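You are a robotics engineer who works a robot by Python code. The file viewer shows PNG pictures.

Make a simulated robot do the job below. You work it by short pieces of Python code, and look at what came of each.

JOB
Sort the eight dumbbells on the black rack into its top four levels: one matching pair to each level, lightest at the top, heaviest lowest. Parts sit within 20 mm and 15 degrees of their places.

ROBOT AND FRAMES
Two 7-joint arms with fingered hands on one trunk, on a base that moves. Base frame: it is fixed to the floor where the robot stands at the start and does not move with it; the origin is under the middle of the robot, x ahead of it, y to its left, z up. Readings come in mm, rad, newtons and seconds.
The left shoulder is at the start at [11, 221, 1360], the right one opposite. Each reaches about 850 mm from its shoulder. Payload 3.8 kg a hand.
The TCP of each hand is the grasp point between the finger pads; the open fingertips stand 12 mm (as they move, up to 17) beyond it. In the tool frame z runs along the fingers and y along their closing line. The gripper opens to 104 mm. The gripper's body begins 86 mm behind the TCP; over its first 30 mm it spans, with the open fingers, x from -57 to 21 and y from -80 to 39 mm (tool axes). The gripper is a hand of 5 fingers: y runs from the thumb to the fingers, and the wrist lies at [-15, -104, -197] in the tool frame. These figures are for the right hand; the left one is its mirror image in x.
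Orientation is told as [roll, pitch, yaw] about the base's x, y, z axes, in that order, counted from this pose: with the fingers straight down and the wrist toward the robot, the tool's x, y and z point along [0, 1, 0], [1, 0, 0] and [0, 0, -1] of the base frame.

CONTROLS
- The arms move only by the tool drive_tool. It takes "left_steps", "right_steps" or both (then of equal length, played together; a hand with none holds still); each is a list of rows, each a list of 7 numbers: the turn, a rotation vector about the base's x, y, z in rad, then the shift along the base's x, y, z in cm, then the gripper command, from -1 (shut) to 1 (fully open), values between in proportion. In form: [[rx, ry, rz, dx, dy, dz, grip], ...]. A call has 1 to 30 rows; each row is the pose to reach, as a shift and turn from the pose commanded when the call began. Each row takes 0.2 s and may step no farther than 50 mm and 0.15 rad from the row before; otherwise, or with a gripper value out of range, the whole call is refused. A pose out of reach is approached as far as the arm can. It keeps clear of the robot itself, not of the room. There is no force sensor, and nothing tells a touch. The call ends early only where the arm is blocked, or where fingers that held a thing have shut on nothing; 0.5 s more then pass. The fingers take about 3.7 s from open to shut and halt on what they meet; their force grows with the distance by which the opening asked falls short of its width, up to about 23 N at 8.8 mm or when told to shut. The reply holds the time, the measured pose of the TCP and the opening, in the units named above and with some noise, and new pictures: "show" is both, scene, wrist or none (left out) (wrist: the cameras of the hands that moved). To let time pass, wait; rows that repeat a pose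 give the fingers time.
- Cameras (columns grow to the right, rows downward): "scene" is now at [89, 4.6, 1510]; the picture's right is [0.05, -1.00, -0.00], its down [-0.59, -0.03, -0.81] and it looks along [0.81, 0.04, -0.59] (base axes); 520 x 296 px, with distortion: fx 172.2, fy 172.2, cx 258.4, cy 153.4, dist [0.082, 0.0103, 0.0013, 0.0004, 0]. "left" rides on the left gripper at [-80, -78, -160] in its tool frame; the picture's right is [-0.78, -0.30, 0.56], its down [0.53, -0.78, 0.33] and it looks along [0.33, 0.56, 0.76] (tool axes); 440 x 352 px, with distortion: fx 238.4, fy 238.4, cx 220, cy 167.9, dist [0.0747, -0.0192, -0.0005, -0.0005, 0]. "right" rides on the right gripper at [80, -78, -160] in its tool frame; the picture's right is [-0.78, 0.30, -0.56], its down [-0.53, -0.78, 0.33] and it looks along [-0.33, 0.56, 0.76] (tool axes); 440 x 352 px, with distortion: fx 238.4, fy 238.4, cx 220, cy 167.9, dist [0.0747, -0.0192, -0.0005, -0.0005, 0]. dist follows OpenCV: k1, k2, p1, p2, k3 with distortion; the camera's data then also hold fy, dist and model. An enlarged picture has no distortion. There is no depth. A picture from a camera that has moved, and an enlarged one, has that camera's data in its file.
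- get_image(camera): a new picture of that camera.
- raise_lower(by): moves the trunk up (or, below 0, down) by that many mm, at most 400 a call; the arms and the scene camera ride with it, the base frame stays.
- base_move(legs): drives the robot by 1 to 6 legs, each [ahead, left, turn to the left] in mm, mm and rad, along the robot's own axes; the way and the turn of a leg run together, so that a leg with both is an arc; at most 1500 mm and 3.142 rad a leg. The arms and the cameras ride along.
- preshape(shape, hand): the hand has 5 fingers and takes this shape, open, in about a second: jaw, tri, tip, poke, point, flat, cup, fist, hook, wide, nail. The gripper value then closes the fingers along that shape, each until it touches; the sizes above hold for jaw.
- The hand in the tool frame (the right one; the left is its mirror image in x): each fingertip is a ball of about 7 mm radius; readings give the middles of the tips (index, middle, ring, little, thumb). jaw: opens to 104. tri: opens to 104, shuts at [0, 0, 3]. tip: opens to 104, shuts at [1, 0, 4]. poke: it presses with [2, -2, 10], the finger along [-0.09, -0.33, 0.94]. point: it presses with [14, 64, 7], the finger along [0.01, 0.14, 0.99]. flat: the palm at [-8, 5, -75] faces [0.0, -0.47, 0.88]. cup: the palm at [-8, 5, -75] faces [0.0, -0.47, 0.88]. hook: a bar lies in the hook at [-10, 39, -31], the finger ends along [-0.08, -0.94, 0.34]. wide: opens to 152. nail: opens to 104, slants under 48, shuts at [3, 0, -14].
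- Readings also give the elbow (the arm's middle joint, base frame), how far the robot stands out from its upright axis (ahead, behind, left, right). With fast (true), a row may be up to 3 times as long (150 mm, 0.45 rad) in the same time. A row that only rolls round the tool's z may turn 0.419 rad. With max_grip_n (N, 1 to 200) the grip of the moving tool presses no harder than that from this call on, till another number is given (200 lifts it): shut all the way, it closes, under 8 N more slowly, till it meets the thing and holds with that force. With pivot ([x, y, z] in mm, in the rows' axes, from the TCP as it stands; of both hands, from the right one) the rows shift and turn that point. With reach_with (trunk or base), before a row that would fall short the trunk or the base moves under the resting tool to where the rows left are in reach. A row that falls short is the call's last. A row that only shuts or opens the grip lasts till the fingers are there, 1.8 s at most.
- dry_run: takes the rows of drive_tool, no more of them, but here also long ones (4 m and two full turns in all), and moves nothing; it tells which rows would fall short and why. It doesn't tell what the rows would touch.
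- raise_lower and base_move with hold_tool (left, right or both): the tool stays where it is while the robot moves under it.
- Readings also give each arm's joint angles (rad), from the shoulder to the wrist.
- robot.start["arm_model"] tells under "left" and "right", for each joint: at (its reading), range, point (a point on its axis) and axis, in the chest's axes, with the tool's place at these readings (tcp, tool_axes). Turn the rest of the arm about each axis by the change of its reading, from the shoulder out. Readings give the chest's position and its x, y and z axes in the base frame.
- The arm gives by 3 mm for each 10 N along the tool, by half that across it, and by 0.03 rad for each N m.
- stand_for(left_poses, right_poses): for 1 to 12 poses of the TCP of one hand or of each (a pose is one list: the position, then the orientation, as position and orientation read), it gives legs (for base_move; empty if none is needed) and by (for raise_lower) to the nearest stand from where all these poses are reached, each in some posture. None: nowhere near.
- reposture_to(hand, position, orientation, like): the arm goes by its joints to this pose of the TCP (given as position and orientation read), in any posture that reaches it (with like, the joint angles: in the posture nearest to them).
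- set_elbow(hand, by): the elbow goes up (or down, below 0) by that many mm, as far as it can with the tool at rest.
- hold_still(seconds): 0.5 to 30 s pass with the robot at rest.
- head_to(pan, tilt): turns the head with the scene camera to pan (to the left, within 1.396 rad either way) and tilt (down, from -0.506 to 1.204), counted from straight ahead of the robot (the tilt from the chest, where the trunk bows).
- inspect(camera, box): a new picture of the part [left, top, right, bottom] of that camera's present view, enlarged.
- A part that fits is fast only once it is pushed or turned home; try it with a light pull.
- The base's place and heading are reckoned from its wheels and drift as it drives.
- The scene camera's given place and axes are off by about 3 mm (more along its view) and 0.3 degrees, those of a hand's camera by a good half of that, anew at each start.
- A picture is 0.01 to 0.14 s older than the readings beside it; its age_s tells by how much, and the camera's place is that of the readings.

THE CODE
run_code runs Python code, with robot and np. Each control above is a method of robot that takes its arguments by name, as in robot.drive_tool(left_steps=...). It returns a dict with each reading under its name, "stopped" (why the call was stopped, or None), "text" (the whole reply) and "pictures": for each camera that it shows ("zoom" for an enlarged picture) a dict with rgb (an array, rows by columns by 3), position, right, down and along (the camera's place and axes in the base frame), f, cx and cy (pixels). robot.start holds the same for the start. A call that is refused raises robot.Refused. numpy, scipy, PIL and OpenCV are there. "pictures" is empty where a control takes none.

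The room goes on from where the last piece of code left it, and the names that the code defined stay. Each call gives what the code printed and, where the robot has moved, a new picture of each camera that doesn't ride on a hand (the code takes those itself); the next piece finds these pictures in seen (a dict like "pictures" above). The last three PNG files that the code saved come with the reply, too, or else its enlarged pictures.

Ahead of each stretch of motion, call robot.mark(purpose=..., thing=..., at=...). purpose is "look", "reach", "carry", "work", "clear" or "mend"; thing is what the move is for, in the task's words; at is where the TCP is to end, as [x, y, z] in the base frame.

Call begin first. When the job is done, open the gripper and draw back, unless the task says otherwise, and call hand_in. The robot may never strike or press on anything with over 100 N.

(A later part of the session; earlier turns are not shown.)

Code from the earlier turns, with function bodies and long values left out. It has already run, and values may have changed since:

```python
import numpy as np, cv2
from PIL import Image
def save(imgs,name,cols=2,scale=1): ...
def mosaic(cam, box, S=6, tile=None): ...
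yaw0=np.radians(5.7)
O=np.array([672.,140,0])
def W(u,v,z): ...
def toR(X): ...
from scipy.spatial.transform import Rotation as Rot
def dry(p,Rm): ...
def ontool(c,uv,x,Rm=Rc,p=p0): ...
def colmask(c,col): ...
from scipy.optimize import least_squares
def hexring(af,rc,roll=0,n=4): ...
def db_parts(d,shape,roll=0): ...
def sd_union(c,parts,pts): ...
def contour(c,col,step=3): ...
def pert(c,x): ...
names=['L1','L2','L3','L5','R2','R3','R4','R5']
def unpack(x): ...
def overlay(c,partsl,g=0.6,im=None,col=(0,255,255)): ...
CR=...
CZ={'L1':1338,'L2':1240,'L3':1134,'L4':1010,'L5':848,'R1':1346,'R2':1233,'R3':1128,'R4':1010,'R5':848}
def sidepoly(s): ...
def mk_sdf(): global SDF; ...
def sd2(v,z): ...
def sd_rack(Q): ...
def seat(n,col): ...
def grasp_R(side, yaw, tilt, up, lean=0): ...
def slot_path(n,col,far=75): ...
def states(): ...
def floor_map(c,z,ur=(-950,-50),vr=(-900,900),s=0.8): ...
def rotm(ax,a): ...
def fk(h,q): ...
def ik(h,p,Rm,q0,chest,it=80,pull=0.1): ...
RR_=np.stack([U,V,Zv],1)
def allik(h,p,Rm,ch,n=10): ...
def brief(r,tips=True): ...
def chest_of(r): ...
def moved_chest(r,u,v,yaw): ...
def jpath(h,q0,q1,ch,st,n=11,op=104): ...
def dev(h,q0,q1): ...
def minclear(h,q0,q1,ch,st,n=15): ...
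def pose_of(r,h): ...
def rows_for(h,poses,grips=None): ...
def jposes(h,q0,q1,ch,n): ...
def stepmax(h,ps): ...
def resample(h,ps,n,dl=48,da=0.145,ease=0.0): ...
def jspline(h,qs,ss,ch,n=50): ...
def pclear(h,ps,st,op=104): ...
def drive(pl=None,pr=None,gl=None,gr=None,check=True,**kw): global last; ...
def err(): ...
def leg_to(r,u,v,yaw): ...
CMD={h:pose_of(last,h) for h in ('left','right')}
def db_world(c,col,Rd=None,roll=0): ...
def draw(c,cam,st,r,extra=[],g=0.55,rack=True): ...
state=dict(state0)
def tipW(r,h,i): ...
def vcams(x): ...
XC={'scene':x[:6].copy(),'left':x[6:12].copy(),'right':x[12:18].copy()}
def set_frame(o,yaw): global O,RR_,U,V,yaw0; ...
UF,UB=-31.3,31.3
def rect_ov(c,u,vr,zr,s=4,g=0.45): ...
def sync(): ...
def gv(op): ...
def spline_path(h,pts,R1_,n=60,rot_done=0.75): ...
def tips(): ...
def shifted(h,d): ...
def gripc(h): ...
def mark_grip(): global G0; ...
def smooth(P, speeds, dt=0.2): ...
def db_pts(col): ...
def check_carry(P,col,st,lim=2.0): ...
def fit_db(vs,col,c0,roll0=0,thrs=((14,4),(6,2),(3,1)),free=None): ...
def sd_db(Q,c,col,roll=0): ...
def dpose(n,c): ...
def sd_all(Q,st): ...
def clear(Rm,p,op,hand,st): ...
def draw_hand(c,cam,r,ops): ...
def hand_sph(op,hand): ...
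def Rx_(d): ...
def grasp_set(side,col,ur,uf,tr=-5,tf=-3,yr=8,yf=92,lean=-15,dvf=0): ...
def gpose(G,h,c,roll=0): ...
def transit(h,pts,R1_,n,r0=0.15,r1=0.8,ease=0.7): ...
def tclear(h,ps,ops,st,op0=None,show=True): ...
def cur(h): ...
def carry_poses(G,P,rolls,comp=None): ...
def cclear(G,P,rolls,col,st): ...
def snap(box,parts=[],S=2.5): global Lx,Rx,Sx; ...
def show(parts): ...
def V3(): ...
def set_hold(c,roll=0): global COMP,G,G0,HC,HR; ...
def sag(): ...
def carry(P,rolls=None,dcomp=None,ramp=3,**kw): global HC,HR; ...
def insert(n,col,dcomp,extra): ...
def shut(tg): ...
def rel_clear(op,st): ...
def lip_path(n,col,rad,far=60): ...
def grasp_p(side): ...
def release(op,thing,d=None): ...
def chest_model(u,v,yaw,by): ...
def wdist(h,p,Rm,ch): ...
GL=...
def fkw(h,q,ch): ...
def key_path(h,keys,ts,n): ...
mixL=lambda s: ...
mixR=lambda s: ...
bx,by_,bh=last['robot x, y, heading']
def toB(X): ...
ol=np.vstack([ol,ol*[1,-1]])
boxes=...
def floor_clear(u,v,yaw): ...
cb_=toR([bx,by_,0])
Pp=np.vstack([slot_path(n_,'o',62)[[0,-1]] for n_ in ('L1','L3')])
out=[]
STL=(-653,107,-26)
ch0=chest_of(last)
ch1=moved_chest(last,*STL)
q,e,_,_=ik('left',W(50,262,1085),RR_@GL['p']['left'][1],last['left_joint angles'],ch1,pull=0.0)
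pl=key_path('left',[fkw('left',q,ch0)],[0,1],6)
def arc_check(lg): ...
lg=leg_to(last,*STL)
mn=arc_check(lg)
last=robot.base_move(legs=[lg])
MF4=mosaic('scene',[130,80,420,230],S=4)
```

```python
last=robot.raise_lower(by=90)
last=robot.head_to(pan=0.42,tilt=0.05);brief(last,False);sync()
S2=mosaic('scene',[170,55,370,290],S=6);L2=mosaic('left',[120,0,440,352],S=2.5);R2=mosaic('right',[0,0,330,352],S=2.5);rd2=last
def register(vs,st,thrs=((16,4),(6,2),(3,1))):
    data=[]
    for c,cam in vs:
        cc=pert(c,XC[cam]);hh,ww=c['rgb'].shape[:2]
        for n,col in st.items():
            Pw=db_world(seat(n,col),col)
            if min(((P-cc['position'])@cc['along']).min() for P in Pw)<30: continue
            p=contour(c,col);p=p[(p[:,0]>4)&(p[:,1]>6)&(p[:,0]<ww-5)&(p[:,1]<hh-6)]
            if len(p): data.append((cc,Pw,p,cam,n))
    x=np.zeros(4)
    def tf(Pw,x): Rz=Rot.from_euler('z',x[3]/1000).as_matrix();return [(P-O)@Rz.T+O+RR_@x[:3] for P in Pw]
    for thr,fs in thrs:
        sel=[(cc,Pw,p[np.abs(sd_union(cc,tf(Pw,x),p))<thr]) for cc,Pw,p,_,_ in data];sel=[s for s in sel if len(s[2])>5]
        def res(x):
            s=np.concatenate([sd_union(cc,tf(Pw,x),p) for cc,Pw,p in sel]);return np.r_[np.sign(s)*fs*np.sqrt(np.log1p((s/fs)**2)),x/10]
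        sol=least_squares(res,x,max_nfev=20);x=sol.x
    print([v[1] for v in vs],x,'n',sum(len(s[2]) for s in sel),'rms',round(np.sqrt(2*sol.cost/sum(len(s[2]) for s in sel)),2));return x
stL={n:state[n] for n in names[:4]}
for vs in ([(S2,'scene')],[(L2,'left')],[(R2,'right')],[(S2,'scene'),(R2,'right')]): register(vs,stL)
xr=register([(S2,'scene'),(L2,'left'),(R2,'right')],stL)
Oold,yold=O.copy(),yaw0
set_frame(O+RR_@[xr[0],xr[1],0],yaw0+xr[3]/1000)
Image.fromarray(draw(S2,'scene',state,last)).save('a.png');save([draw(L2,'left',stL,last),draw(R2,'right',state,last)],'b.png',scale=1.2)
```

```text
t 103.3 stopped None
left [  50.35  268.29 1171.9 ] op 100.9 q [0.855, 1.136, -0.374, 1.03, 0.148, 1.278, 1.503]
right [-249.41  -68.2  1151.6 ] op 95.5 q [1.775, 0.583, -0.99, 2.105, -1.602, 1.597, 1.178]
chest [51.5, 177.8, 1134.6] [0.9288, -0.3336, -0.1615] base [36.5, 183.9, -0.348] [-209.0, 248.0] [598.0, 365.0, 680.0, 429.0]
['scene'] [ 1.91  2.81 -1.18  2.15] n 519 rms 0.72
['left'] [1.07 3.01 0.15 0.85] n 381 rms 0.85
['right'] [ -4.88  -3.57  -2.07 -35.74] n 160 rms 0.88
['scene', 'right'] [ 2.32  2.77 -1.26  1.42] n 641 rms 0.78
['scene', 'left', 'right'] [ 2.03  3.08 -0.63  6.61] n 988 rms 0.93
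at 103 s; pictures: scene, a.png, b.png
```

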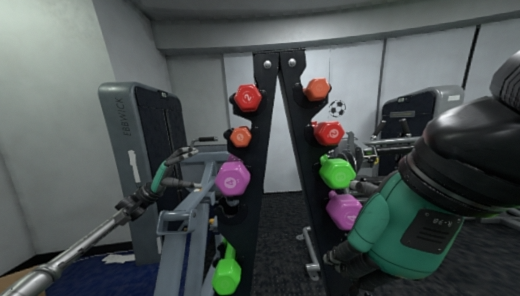

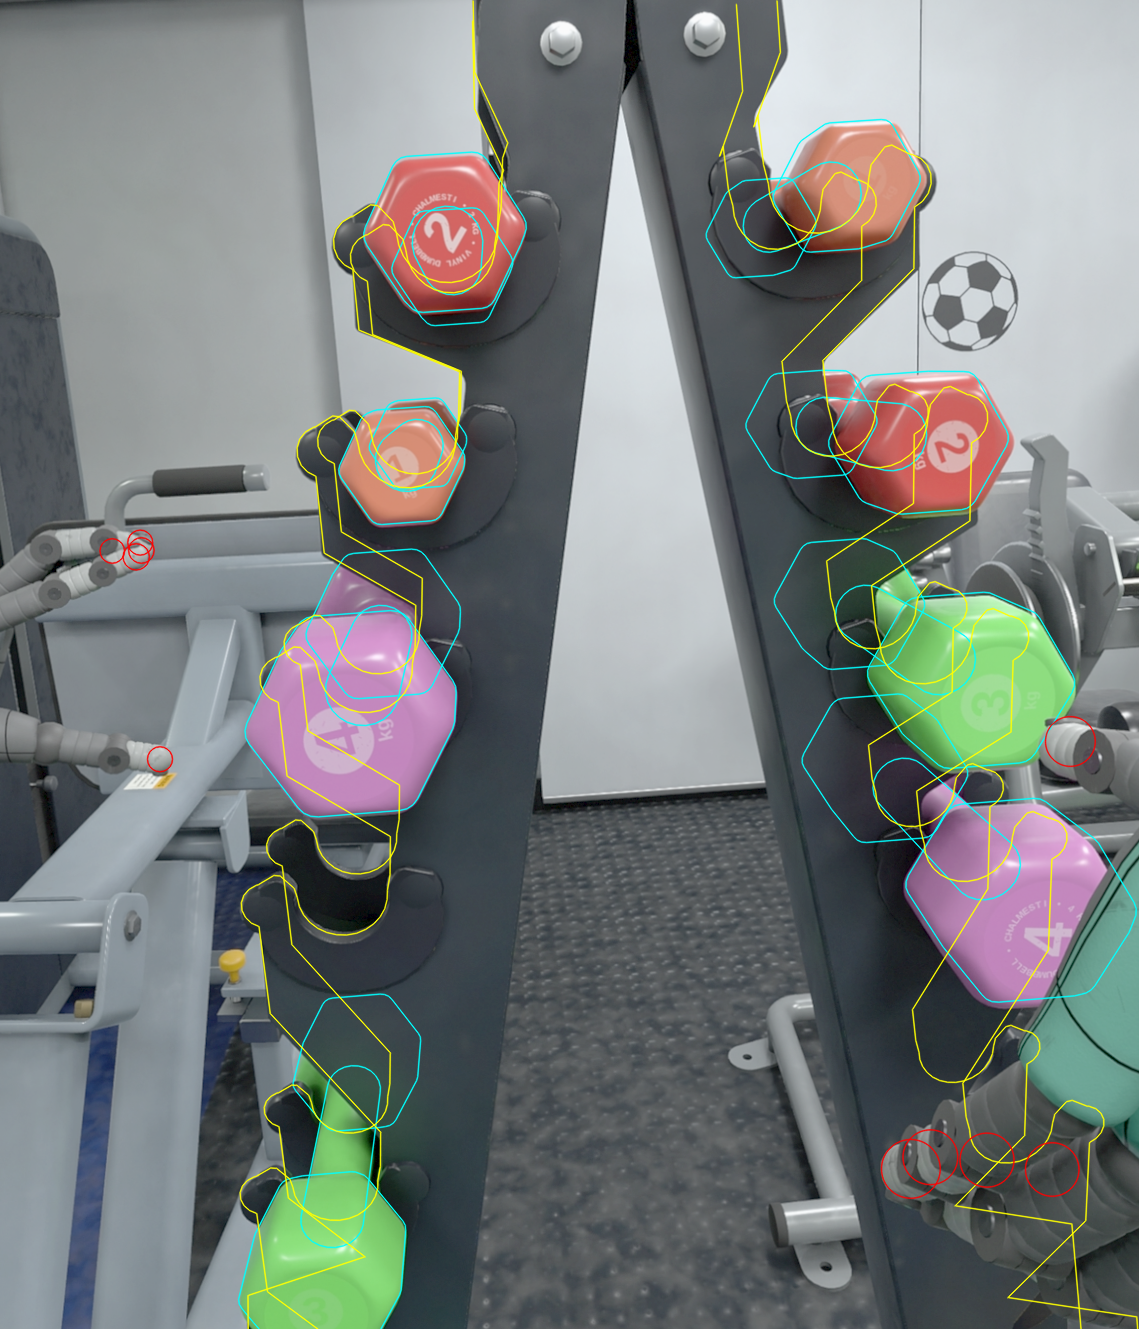

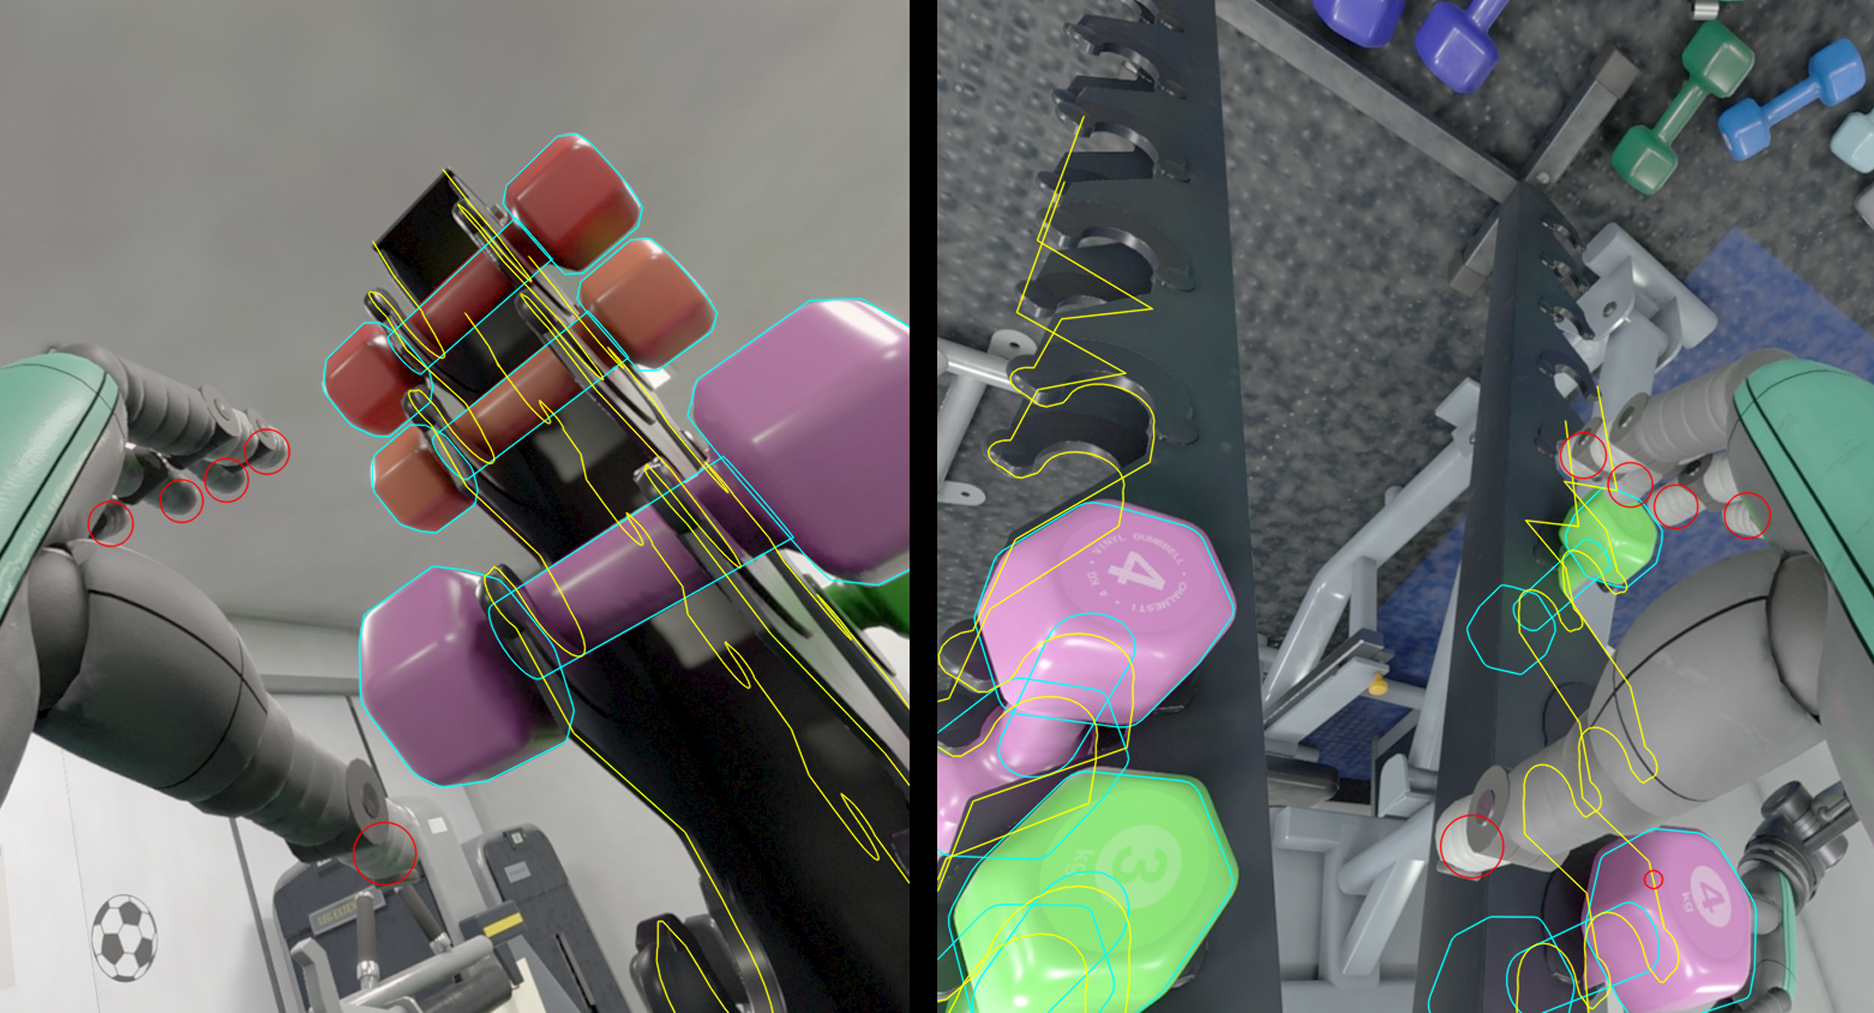

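```python
set_frame(Oold+RR_@[1.8,2.9,0],yold+0.003)
cs2=pert(S2,XC['scene'])
Image.fromarray(np.hstack([rect_ov(cs2,UF,(40,220),(1160,1450)),rect_ov(cs2,UB,(40,220),(1160,1450))])).save('a.png')
Image.fromarray(np.hstack([rect_ov(cs2,UF,(70,250),(880,1160)),rect_ov(cs2,UB,(70,250),(880,1160))])).save('b.png')
G=grasp_p('L');c=seat('L3','p')-[0,0,0.6];tg={h:gpose(G,h,c) for h in G}
n=14
pl=transit('left',[tg['left'][0]+[-6,50,-1],tg['left'][0]+[0,0,1]],tg['left'][1],n,0,0.6);pr=transit('right',[[-175,75,1168],tg['right'][0]+[-45,-3,-2],tg['right'][0]+[0,0,-2]],tg['right'][1],n,0,0.7)
tclear('right',pr,102,state);tclear('left',pl,100,state)
st={k:v for k,v in state.items() if k!='L3'}
A=lip_path('L3','p',0.3,62);B=lip_path('L4','p',0.3,62)[::-1]
P=smooth(np.vstack([A,[[0,214,1195],[0,226,1140]],B]),[15,40,45,45,45,50,60,80,120,120,75,45,45,45,45,45,40,25]);print(len(P))
cclear(G,P,0,'p',st);cp=carry_poses(G,P,0)
print(robot.dry_run(left_steps=rows_for('left',pl[1::2]+cp['left'][::2]),right_steps=rows_for('right',pr[1::2]+cp['right'][::2]))['text'][:300])
```

```text
right [29.52  0.1 ] 119 116 111 105 103 88 71 58 45 28 17 11 6/t2 3/t2
left [12.16  0.  ] 64 61 56 52 49 45 39 29 20 14 11 8/i2 5/i1 4/i1
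25
left (np.float64(19.72882333323917), 'itip', [0.0, 140.0, 1195.0])
right (np.float64(27.612683692812073), 'ttip', [0.0, 140.0, 1195.0])
heads (np.float64(13.513002617951937), [0.0, 152.0, 1209.0])
handle [ 4.  4.  4.  5.  4.  4.  7. 11. 20. 23. 16. 19. 30. 31. 24. 17. 11.  7.  5.  4.  5.  4.  4.  4. -0.]
right hand would fall short: row 13, 14, 15, 16 (row 13: joint 2 at its end (1 is at the shoulder); short by 18.0 mm and 0.0 rad; another posture of the arm reaches the last pose; with reach_with the robot looks for a place from which the rows are in reach)
left fingertips at the last pose, as now b
at 103 s; pictures: scene, a.png, b.png
```

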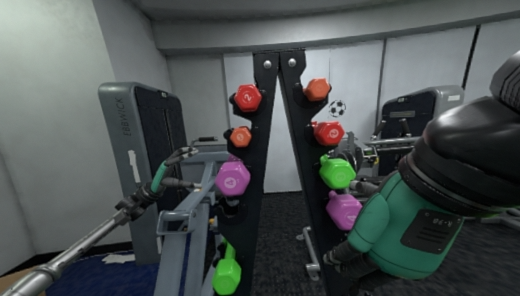

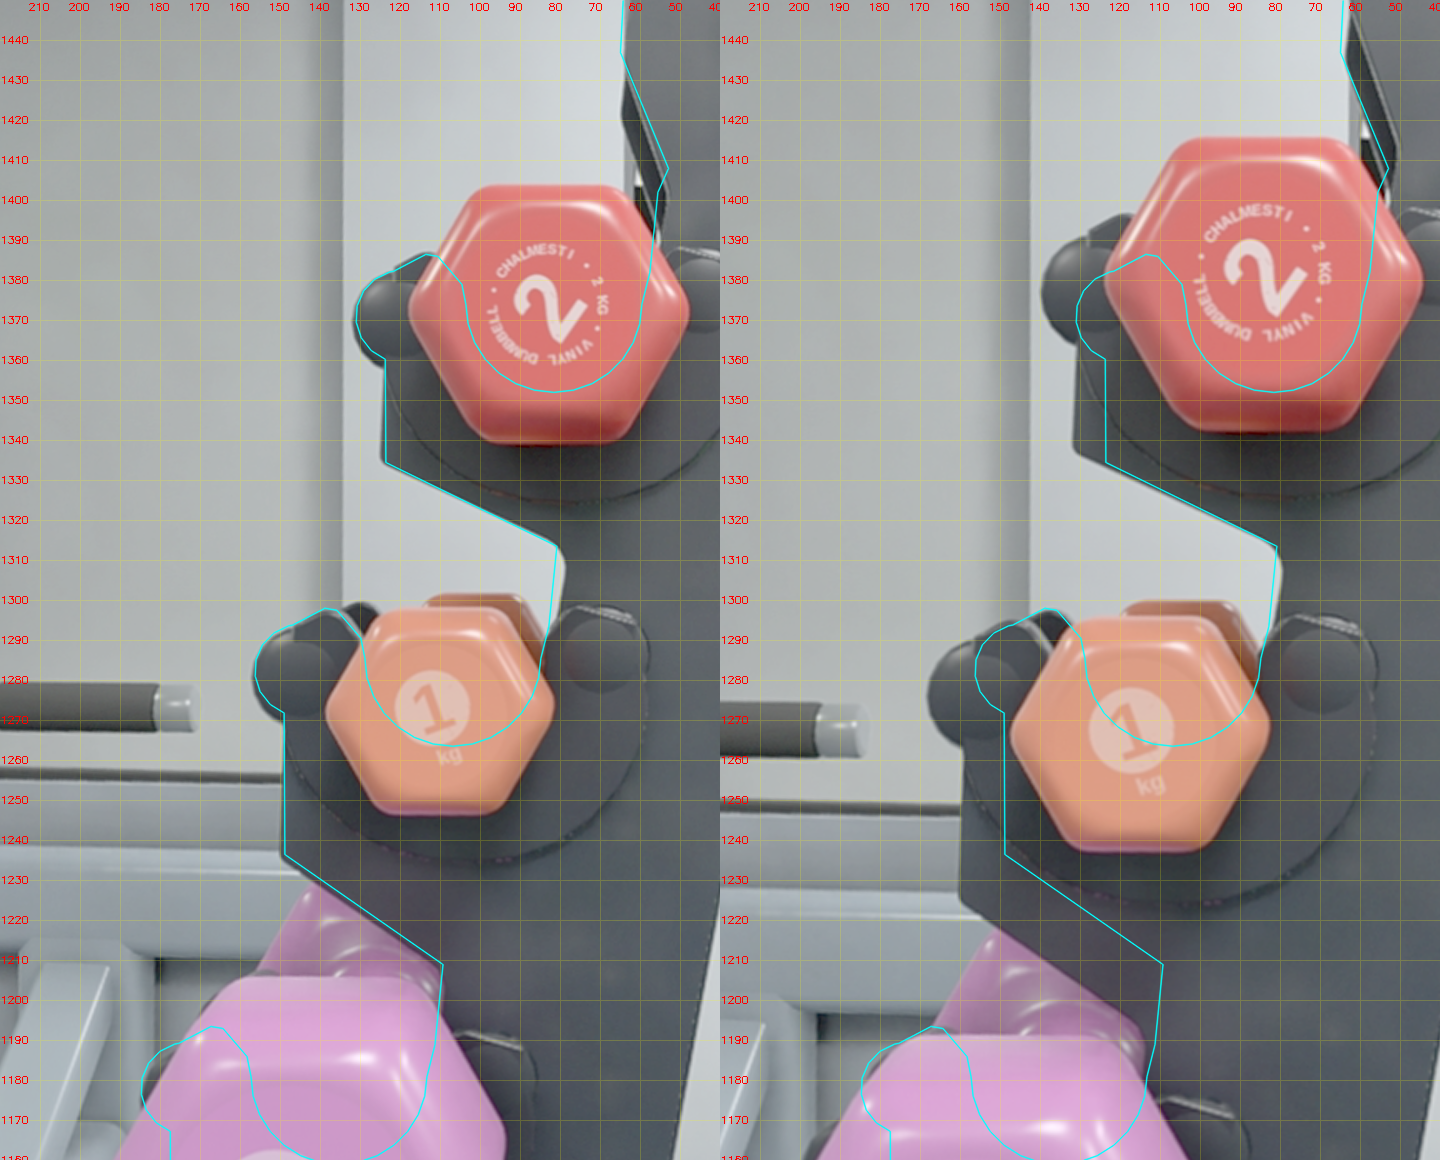

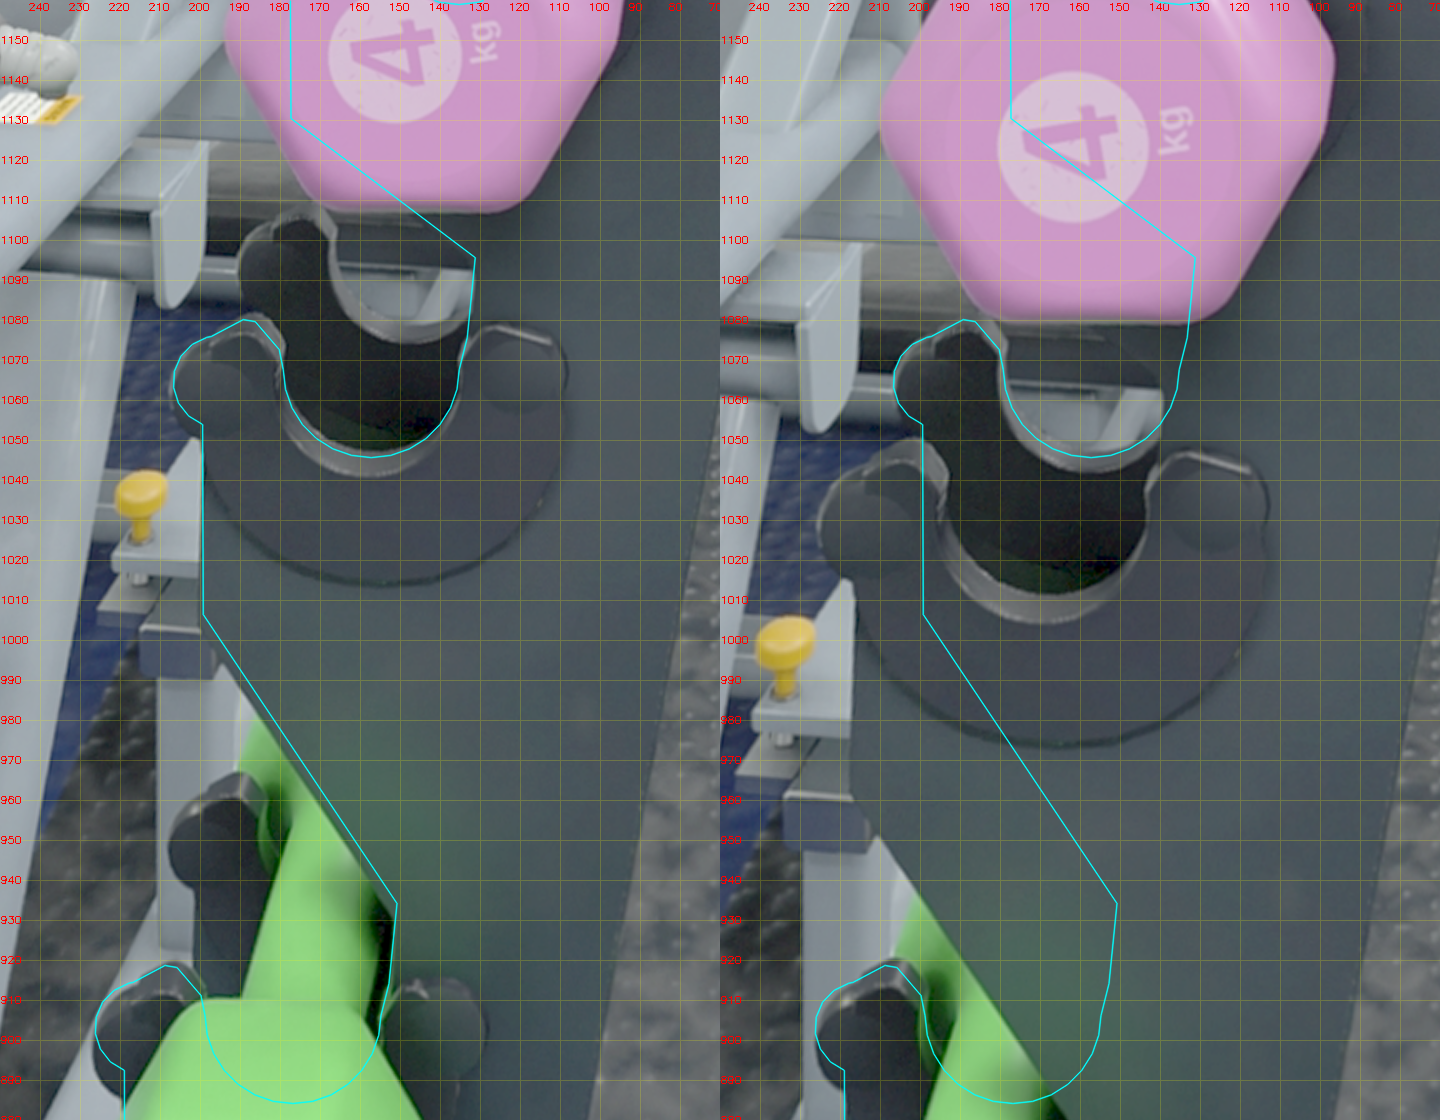

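```python
for n_ in CR:
    if n_[0]=='L': CR[n_]=(CR[n_][0],CR[n_][1]-0.7);CZ[n_]-=0.7
mk_sdf()
A=lip_path('L3','p',0.3,56);B=lip_path('L4','p',0.3,56)[::-1]
P=smooth(np.vstack([A,[[0,211,1190],[0,217,1140]],B]),[15,40,45,45,45,50,60,80,110,110,65,45,45,45,45,45,40,25])
for yf in (104,110,116):
    G=grasp_p('L');Gt=grasp_set('L','p',82,80,tf=-8,yf=yf,lean=-11);G['right']=(Gt['right'][0]+[0,0,-1],Gt['right'][1])
    c=seat('L3','p');tg={h:gpose(G,h,c) for h in G}
    pl=transit('left',[tg['left'][0]+[-6,50,-1],tg['left'][0]+[0,0,1]],tg['left'][1],n,0,0.6);pr=transit('right',[[-178,70,1168],tg['right'][0]+[-45,-45*np.tan(np.radians(yf-90)),-2],tg['right'][0]+[0,0,-2]],tg['right'][1],n,0,0.7)
    tclear('right',pr,102,state);cp=carry_poses(G,P,0)
    print(yf,robot.dry_run(left_steps=rows_for('left',pl[1::2]+cp['left'][::2]),right_steps=rows_for('right',pr[1::2]+cp['right'][::2]))['text'][:120])
    q=last['right_joint angles'];o=[]
    for p,Rm in pr[1::2]+cp['right'][::2]:
        q,e,m,el=ik('right',p,Rm,q,chest_of(last),it=25,pull=0.0);o.append(q[1])
    print(np.round(o,2))
cclear(G,P,0,'p',st)
```

```text
right [27.36  0.1 ] 119 116 112 106 105 90 73 61 45 27 15 10/i2 6/i1 3/t2
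104 every row is in reach
left fingertips at the last pose, as now bent (base frame): [[756.0, 310.0, 1120.0], [772.0, 314.0
[ 0.52  0.42  0.29  0.16  0.02 -0.06 -0.11 -0.11 -0.13 -0.17 -0.22 -0.3  -0.35 -0.36 -0.35 -0.3  -0.25 -0.2  -0.18 -0.17]
right [26.27  0.11] 120 117 113 108 107 90 75 61 46 27 15 9/i2 6/i1 3/t2
110 every row is in reach
left fingertips at the last pose, as now bent (base frame): [[756.0, 310.0, 1120.0], [772.0, 314.0
[ 0.53  0.44  0.32  0.22  0.1   0.   -0.05 -0.05 -0.07 -0.11 -0.16 -0.24 -0.29 -0.3  -0.29 -0.23 -0.18 -0.13 -0.11 -0.1 ]
right [25.64  0.11] 120 118 114 109 108 89 76 61 46 27 15 10 7/t2 3/t2
116 every row is in reach
left fingertips at the last pose, as now bent (base frame): [[756.0, 310.0, 1120.0], [772.0, 314.0
[ 0.53  0.45  0.35  0.27  0.16  0.06  0.   -0.   -0.02 -0.06 -0.11 -0.19 -0.23 -0.24 -0.22 -0.17 -0.12 -0.07 -0.04 -0.04]
left (np.float64(19.759914386724688), 'itip', [0.0, 140.0, 1194.0])
right (np.float64(23.106538371982985), 't2', [0.0, 145.0, 1202.0])
heads (np.float64(13.528289880980946), [0.0, 151.0, 1208.0])
handle [ 3.  4.  4.  4.  4.  4.  6. 11. 20. 19. 12. 13. 22. 23. 24. 17. 10.  7.  5.  4.  5.  4.  4.  4. -0.]
at 103 s; pictures: scene
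```

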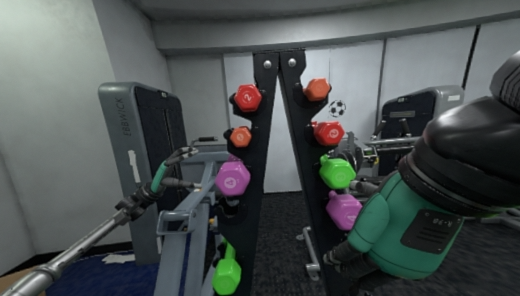

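```python
yf=110
G=grasp_p('L');Gt=grasp_set('L','p',82,79,tf=-8,yf=yf,lean=-11);G['right']=(Gt['right'][0]+[0,0,-1],Gt['right'][1])
c=seat('L3','p');tg={h:gpose(G,h,c) for h in G}
pl=transit('left',[tg['left'][0]+[-6,50,-1],tg['left'][0]+[0,0,1]],tg['left'][1],n,0,0.6);pr=transit('right',[[-178,70,1168],tg['right'][0]+[-45,-16,-2],tg['right'][0]+[0,0,-1.7]],tg['right'][1],n,0,0.7)
assert min(tclear('right',pr,103,state),tclear('left',pl,100,state))>2
robot.mark(purpose='reach',thing='the purple 4 kg dumbbell on the left',at=list(W(*tg['left'][0])))
drive(pl,pr,None,1.0);brief(last,False);err()
shut(tg)
snap([160,110,310,260],db_world(c,'p'))
```

```text
right [26.37  0.11] 119 117 113 107 106 90 75 61 46 27 15 9/i2 6/i1 4/t2
left [12.16  0.  ] 64 61 57 52 49 45 39 29 20 15 11 8/i2 6/i1 5/i1
t 106.5 stopped None
left [  81.31  141.06 1177.6 ] op 100.9 q [1.073, 0.899, -0.499, 1.009, -0.007, 1.087, 1.456]
right [ -82.62  135.25 1169.2 ] op 99.1 q [1.957, -0.044, -1.435, 1.602, -2.297, 1.147, 0.956]
chest [51.8, 177.8, 1134.9] [0.9288, -0.3337, -0.1614] base [36.5, 183.9, -0.348] [-209.0, 248.0] [681.0, 365.0, 582.0, 345.0]
left joints allow a turn about the tool's z of [0.524, -1.222]
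right joints allow a turn about the tool's z of [2.618, -1.745]
left read-cmd [ 0.53 -1.2   1.62] rot(mrad) [0. 2. 4.]
right read-cmd [-0.83  0.9  -2.54] rot(mrad) [-0.  3. -6.]
trim {'left': array([-0.53,  1.2 , -2.62]), 'right': array([ 0.83, -0.9 ,  4.24])}
t 109.4 stopped None
left [  79.86  143.42 1173.4 ] op 73.6 q [1.063, 0.901, -0.497, 1.012, -0.005, 1.089, 1.449]
     [[-6.6, 43.0, 4.8], [10.5, 44.5, 3.8], [28.2, 40.4, 0.0], [42.6, 42.0, -12.1], [-0.2, -42.4, 3.0]]
right [ -79.88  134.56 1175.8 ] op 86.1 q [1.993, -0.04, -1.449, 1.59, -2.25, 1.127, 0.956]
     [[5.7, 47.5, 5.7], [-11.1, 44.5, 3.7], [-28.1, 43.9, 0.3], [-43.6, 44.9, -13.1], [1.3, -43.7, 4.3]]
chest [51.5, 178.9, 1136.1] [0.9289, -0.3337, -0.1603] base [36.5, 183.9, -0.348] [-209.0, 248.0] [682.0, 365.0, 583.0, 345.0]
left joints allow a turn about the tool's z of [0.524, -1.222]
right joints allow a turn about the tool's z of [2.618, -1.745]
left read-cmd [-0.4  -0.04  0.03] rot(mrad) [1. 1. 3.]
right read-cmd [ 1.09  1.11 -0.19] rot(mrad) [ 0. 13.  1.]
left 73.6 [[74.4, 136.7, 1216.3], [91.1, 140.7, 1217.8], [107.8, 147.7, 1213.8], [119.8, 162.1, 1215.6], [80.0, 141.2, 1131.0]]
right 86.1 [[-64.2, 124.9, 1131.3], [-71.9, 140.3, 1130.9], [-80.5, 155.0, 1127.9], [-97.7, 164.8, 1122.3], [-83.4, 140.6, 1219.2]]
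at 109 s; pictures: scene, a.png, b.png
```

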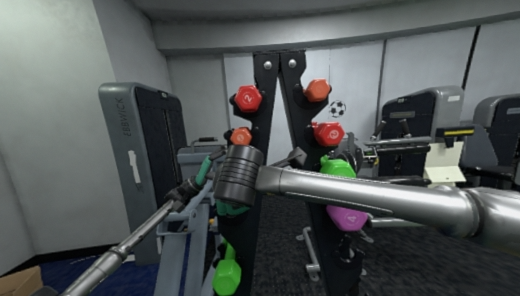

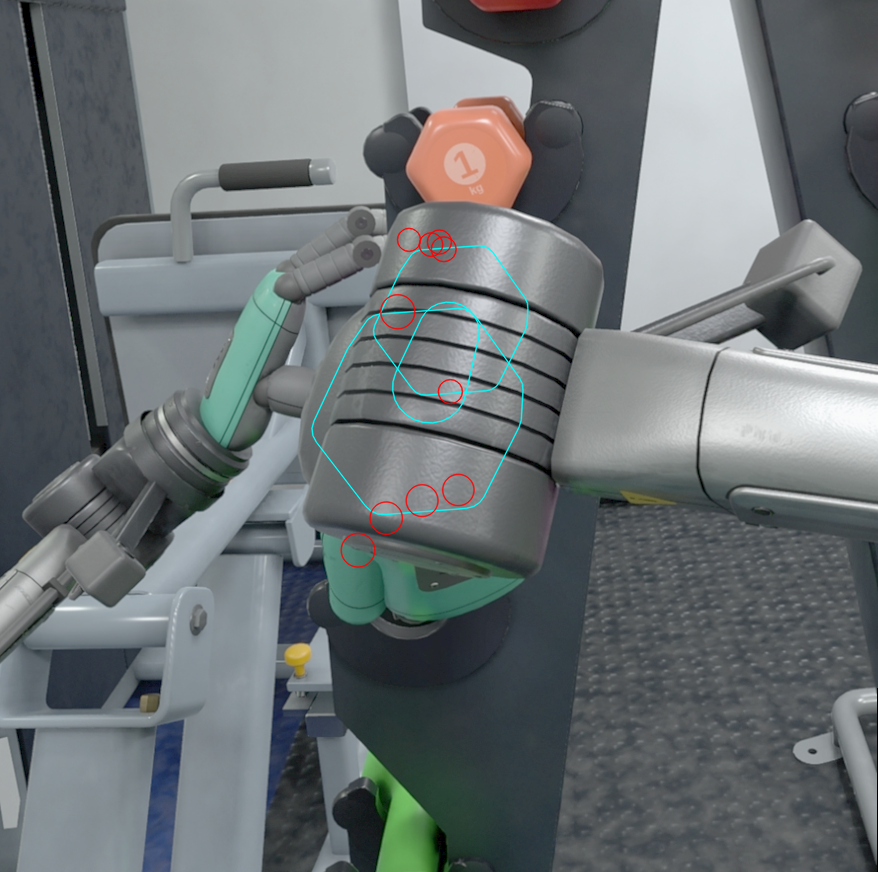

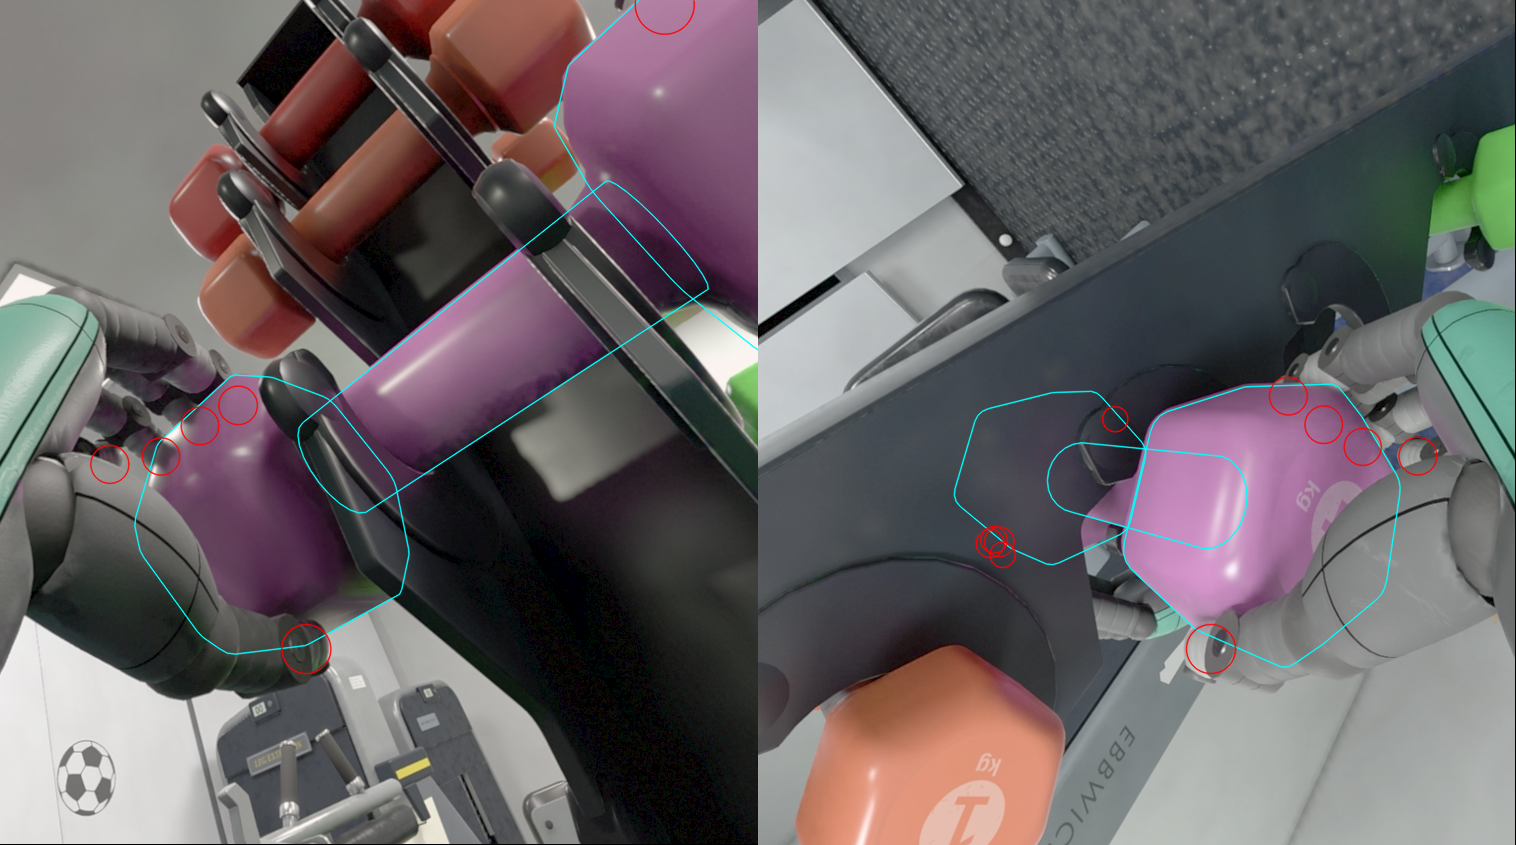

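```python
set_hold(seat('L3','p'));state.pop('L3')
robot.mark(purpose='carry',thing='the purple 4 kg dumbbell to the fourth level, left',at=list(W(*gpose(G,'left',seat('L4','p'))[0])))
carry([HC+[0,0,2],HC+[0,0.5,6],HC+[0,1.5,11],HC+[0,2.8,15]],dcomp={'right':[0,0,4.5],'left':[0,0,5]});brief(last);err();sg_=sag();tips()
```

```text
t 111.6 stopped None
left [  79.37  146.39 1195.6 ] op 72.4 q [1.08, 0.932, -0.496, 1.059, -0.003, 1.047, 1.485]
     [[-6.1, 36.7, 4.9], [10.5, 38.0, 4.2], [28.2, 40.4, 0.0], [42.6, 42.0, -12.1], [0.8, -49.3, 3.6]]
right [ -81.63  136.96 1193.9 ] op 89.6 q [2.136, -0.031, -1.515, 1.585, -2.14, 1.065, 1.009]
     [[6.6, 56.5, 2.9], [-11.7, 49.0, 3.9], [-27.6, 46.1, 0.0], [-43.6, 44.9, -13.1], [-0.4, -36.8, 5.6]]
chest [56.1, 178.6, 1136.7] [0.9283, -0.3339, -0.1638] base [36.5, 183.9, -0.348] [-209.0, 248.0] [681.0, 365.0, 585.0, 345.0]
left joints allow a turn about the tool's z of [0.524, -1.222]
right joints allow a turn about the tool's z of [2.793, -1.92]
left read-cmd [-0.89  0.13  2.23] rot(mrad) [5. 6. 4.]
right read-cmd [-0.67  0.71 -1.59] rot(mrad) [ 3.  8. -1.]
sag {'left': array([0.15, 0.01, 0.52]), 'right': array([-0.72, -0.57, -3.66])}
left 72.4 [[74.6, 139.7, 1232.2], [90.8, 143.3, 1233.4], [107.5, 150.5, 1235.9], [119.5, 165.0, 1237.7], [80.4, 144.1, 1146.2]]
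right 89.6 [[-66.4, 124.5, 1140.5], [-72.5, 142.8, 1144.5], [-81.6, 156.7, 1143.9], [-99.1, 167.4, 1140.4], [-83.4, 144.0, 1230.4]]
at 112 s; pictures: scene
```

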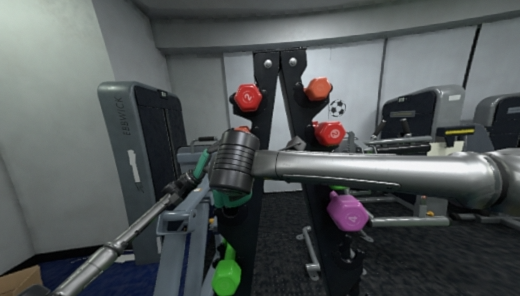

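```python
A=lip_path('L3','p',0.3,56);B=lip_path('L4','p',0,50)[::-1]
P=smooth(np.vstack([HC,A[3:],[[0,212,1190],[0,218,1140]],B[:1]]),[20,40,40,45,60,80,110,100,35])
assert cclear(G,P,0,'p',state)>4
carry(P,dcomp={'right':[0.5,0.6,3.3],'left':[0,0,-0.3]},ramp=1);brief(last);err();sg_=sag()
snap([160,130,310,280],db_world(HC,'p')+db_world(seat('L2','o'),'o'))
```

```text
left (np.float64(21.5280060188731), 'itip', [0.0, 142.0, 1198.0])
right (np.float64(21.9771989382589), 't1', [0.0, 143.0, 1200.0])
heads (np.float64(13.595151423438782), [0.0, 153.0, 1209.0])
handle [ 4.  4.  4.  4.  5.  7. 14. 21. 17. 12. 16. 24. 22. 20. 18.]
t 115.1 stopped None
left [  80.23  215.99 1113.3 ] op 73.4 q [0.951, 0.956, -0.459, 0.876, 0.049, 1.309, 1.424]
     [[-5.1, 36.8, 5.2], [10.5, 38.0, 4.2], [28.2, 40.4, 0.0], [42.6, 42.0, -12.1], [0.9, -48.7, 3.0]]
right [ -80.29  206.31 1114.4 ] op 89.7 q [2.051, -0.251, -1.62, 1.484, -2.299, 1.061, 1.178]
     [[6.9, 56.7, 3.2], [-12.0, 49.7, 4.6], [-28.0, 46.9, 0.3], [-43.6, 44.9, -13.1], [-0.4, -36.8, 5.6]]
chest [57.5, 179.5, 1134.5] [0.928, -0.3339, -0.1655] base [36.6, 183.8, -0.348] [-209.0, 248.0] [651.0, 365.0, 648.0, 345.0]
left joints allow a turn about the tool's z of [0.349, -2.094]
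right joints allow a turn about the tool's z of [3.84, -0.524]
left read-cmd [-0.02  0.59  1.09] rot(mrad) [1. 8. 8.]
right read-cmd [ 0.17  0.33 -3.53] rot(mrad) [ 2. 16.  0.]
sag {'left': array([ 1.27,  0.73, -0.58]), 'right': array([ 0.83, -0.3 , -2.53])}
at 115 s; pictures: scene, a.png, b.png
```

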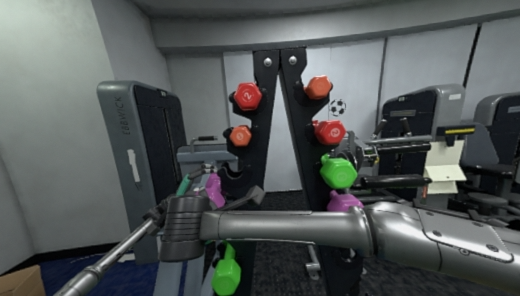

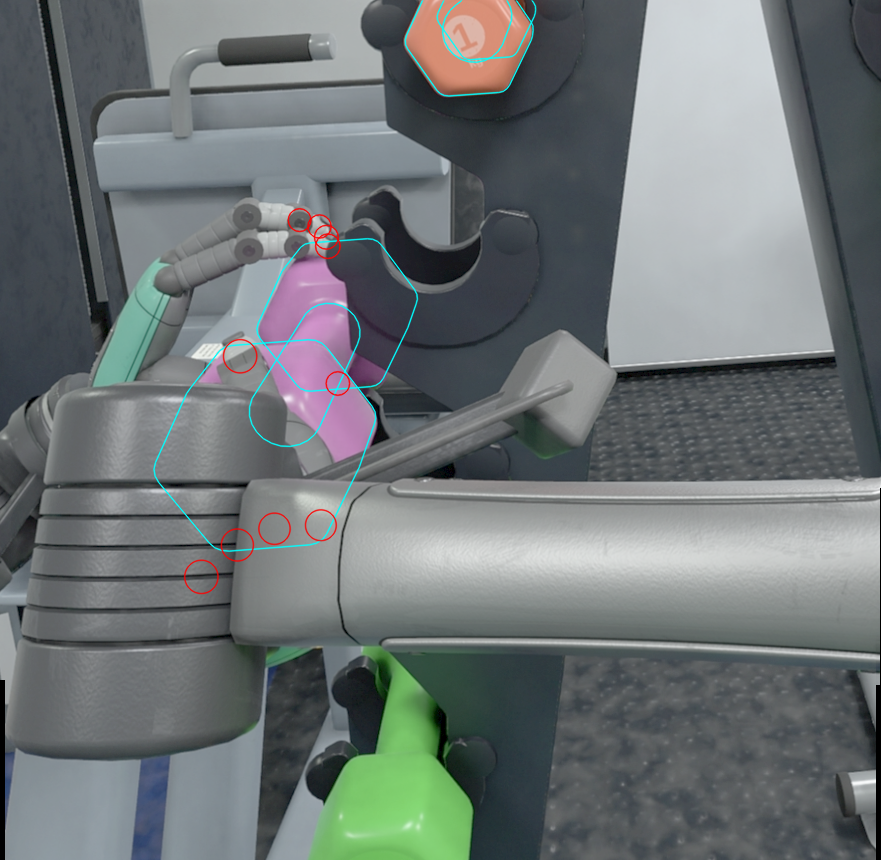

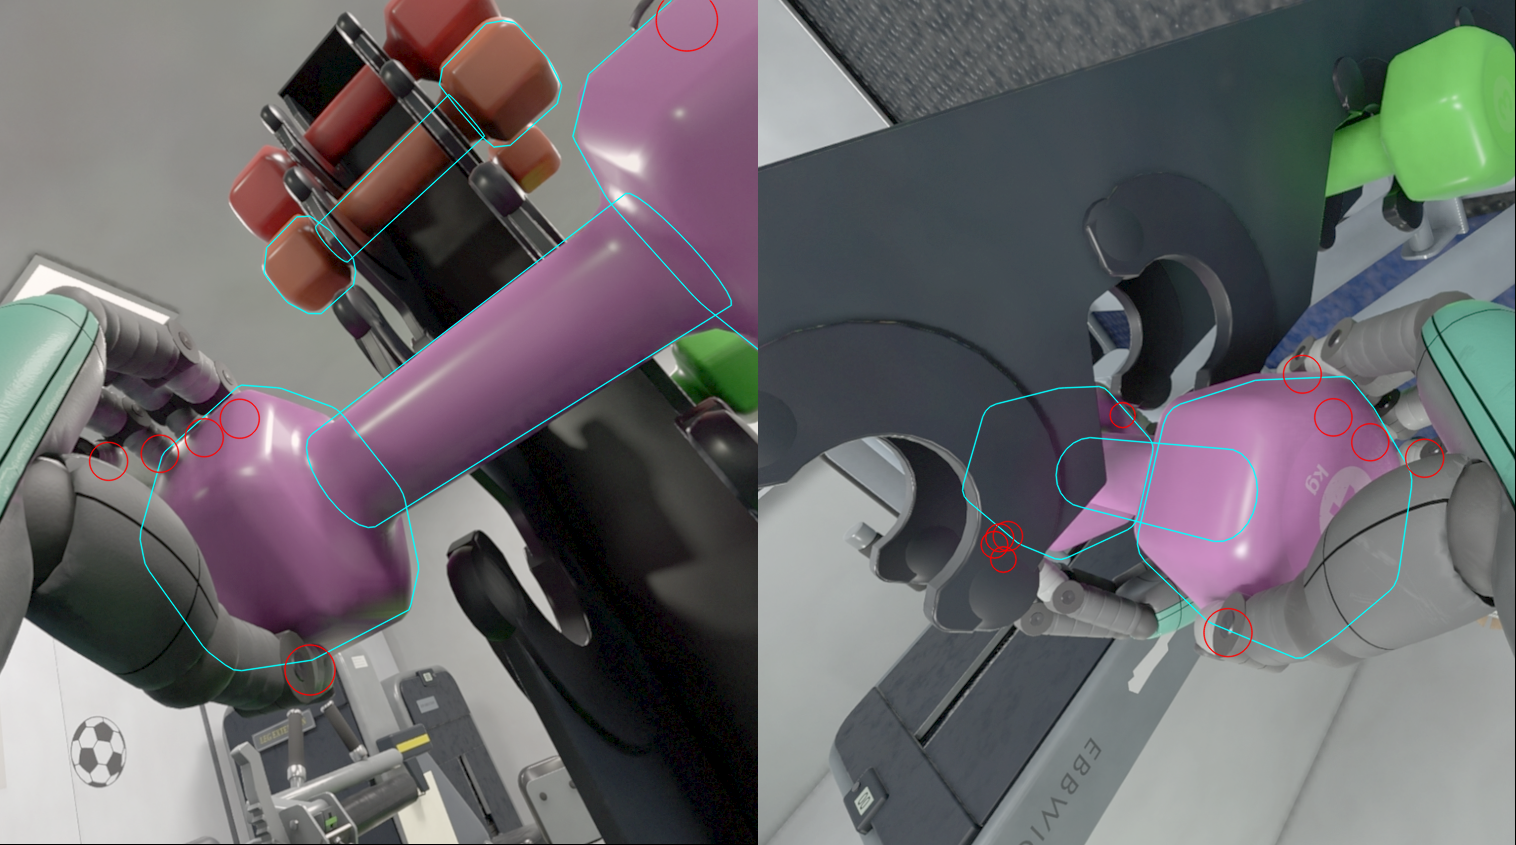

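```python
insert('L4','p',{h:-1.0*sg_[h] for h in sg_},6);tips();print(seat('L4','p'))
```

```text
left (np.float64(23.32302139143396), 'i0', [0.0, 157.0, 1056.0])
right (np.float64(25.06980031433784), 'itip', [0.0, 157.0, 1056.0])
heads (np.float64(85.4670422220457), [0.0, 157.0, 1056.0])
handle [13.  8.  5.  4.  5.  5.  5.  4. -2. -6.]
t 117.6 stopped None
left [  77.28  164.61 1065.  ] op 73.4 q [0.922, 0.84, -0.482, 0.848, 0.028, 1.304, 1.309]
     [[-4.4, 39.7, 5.1], [12.7, 40.5, 4.1], [28.2, 40.4, 0.0], [42.6, 42.0, -12.1], [1.3, -45.5, 3.2]]
right [ -82.04  155.81 1066.8 ] op 89.2 q [1.85, -0.098, -1.625, 1.632, -2.498, 1.086, 1.161]
     [[6.7, 54.5, 3.8], [-12.2, 48.9, 4.0], [-27.6, 45.1, 0.2], [-43.6, 44.9, -13.1], [1.2, -38.8, 6.2]]
chest [54.8, 179.1, 1137.3] [0.9286, -0.3339, -0.1621] base [36.6, 183.9, -0.348] [-209.0, 248.0] [670.0, 365.0, 600.0, 345.0]
left joints allow a turn about the tool's z of [0.349, -1.571]
right joints allow a turn about the tool's z of [1.396, -1.047]
left read-cmd [-1.7  -0.06  5.64] rot(mrad) [-2.  4.  5.]
right read-cmd [-0.74 -0.47 -0.23] rot(mrad) [-1.  9. -1.]
sag {'left': array([-0.72, -0.6 ,  7.51]), 'right': array([-0.69, -1.15,  5.2 ])}
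left 73.4 [[74.1, 158.2, 1104.6], [90.8, 162.2, 1105.4], [105.3, 169.0, 1105.3], [117.3, 183.5, 1107.0], [78.8, 162.4, 1019.4]]
right 89.2 [[-66.4, 143.6, 1015.5], [-73.1, 162.0, 1017.4], [-82.2, 175.6, 1017.7], [-99.6, 186.0, 1013.2], [-83.0, 162.0, 1105.6]]
[   0.    157.3  1061.57]
at 118 s; pictures: scene
```

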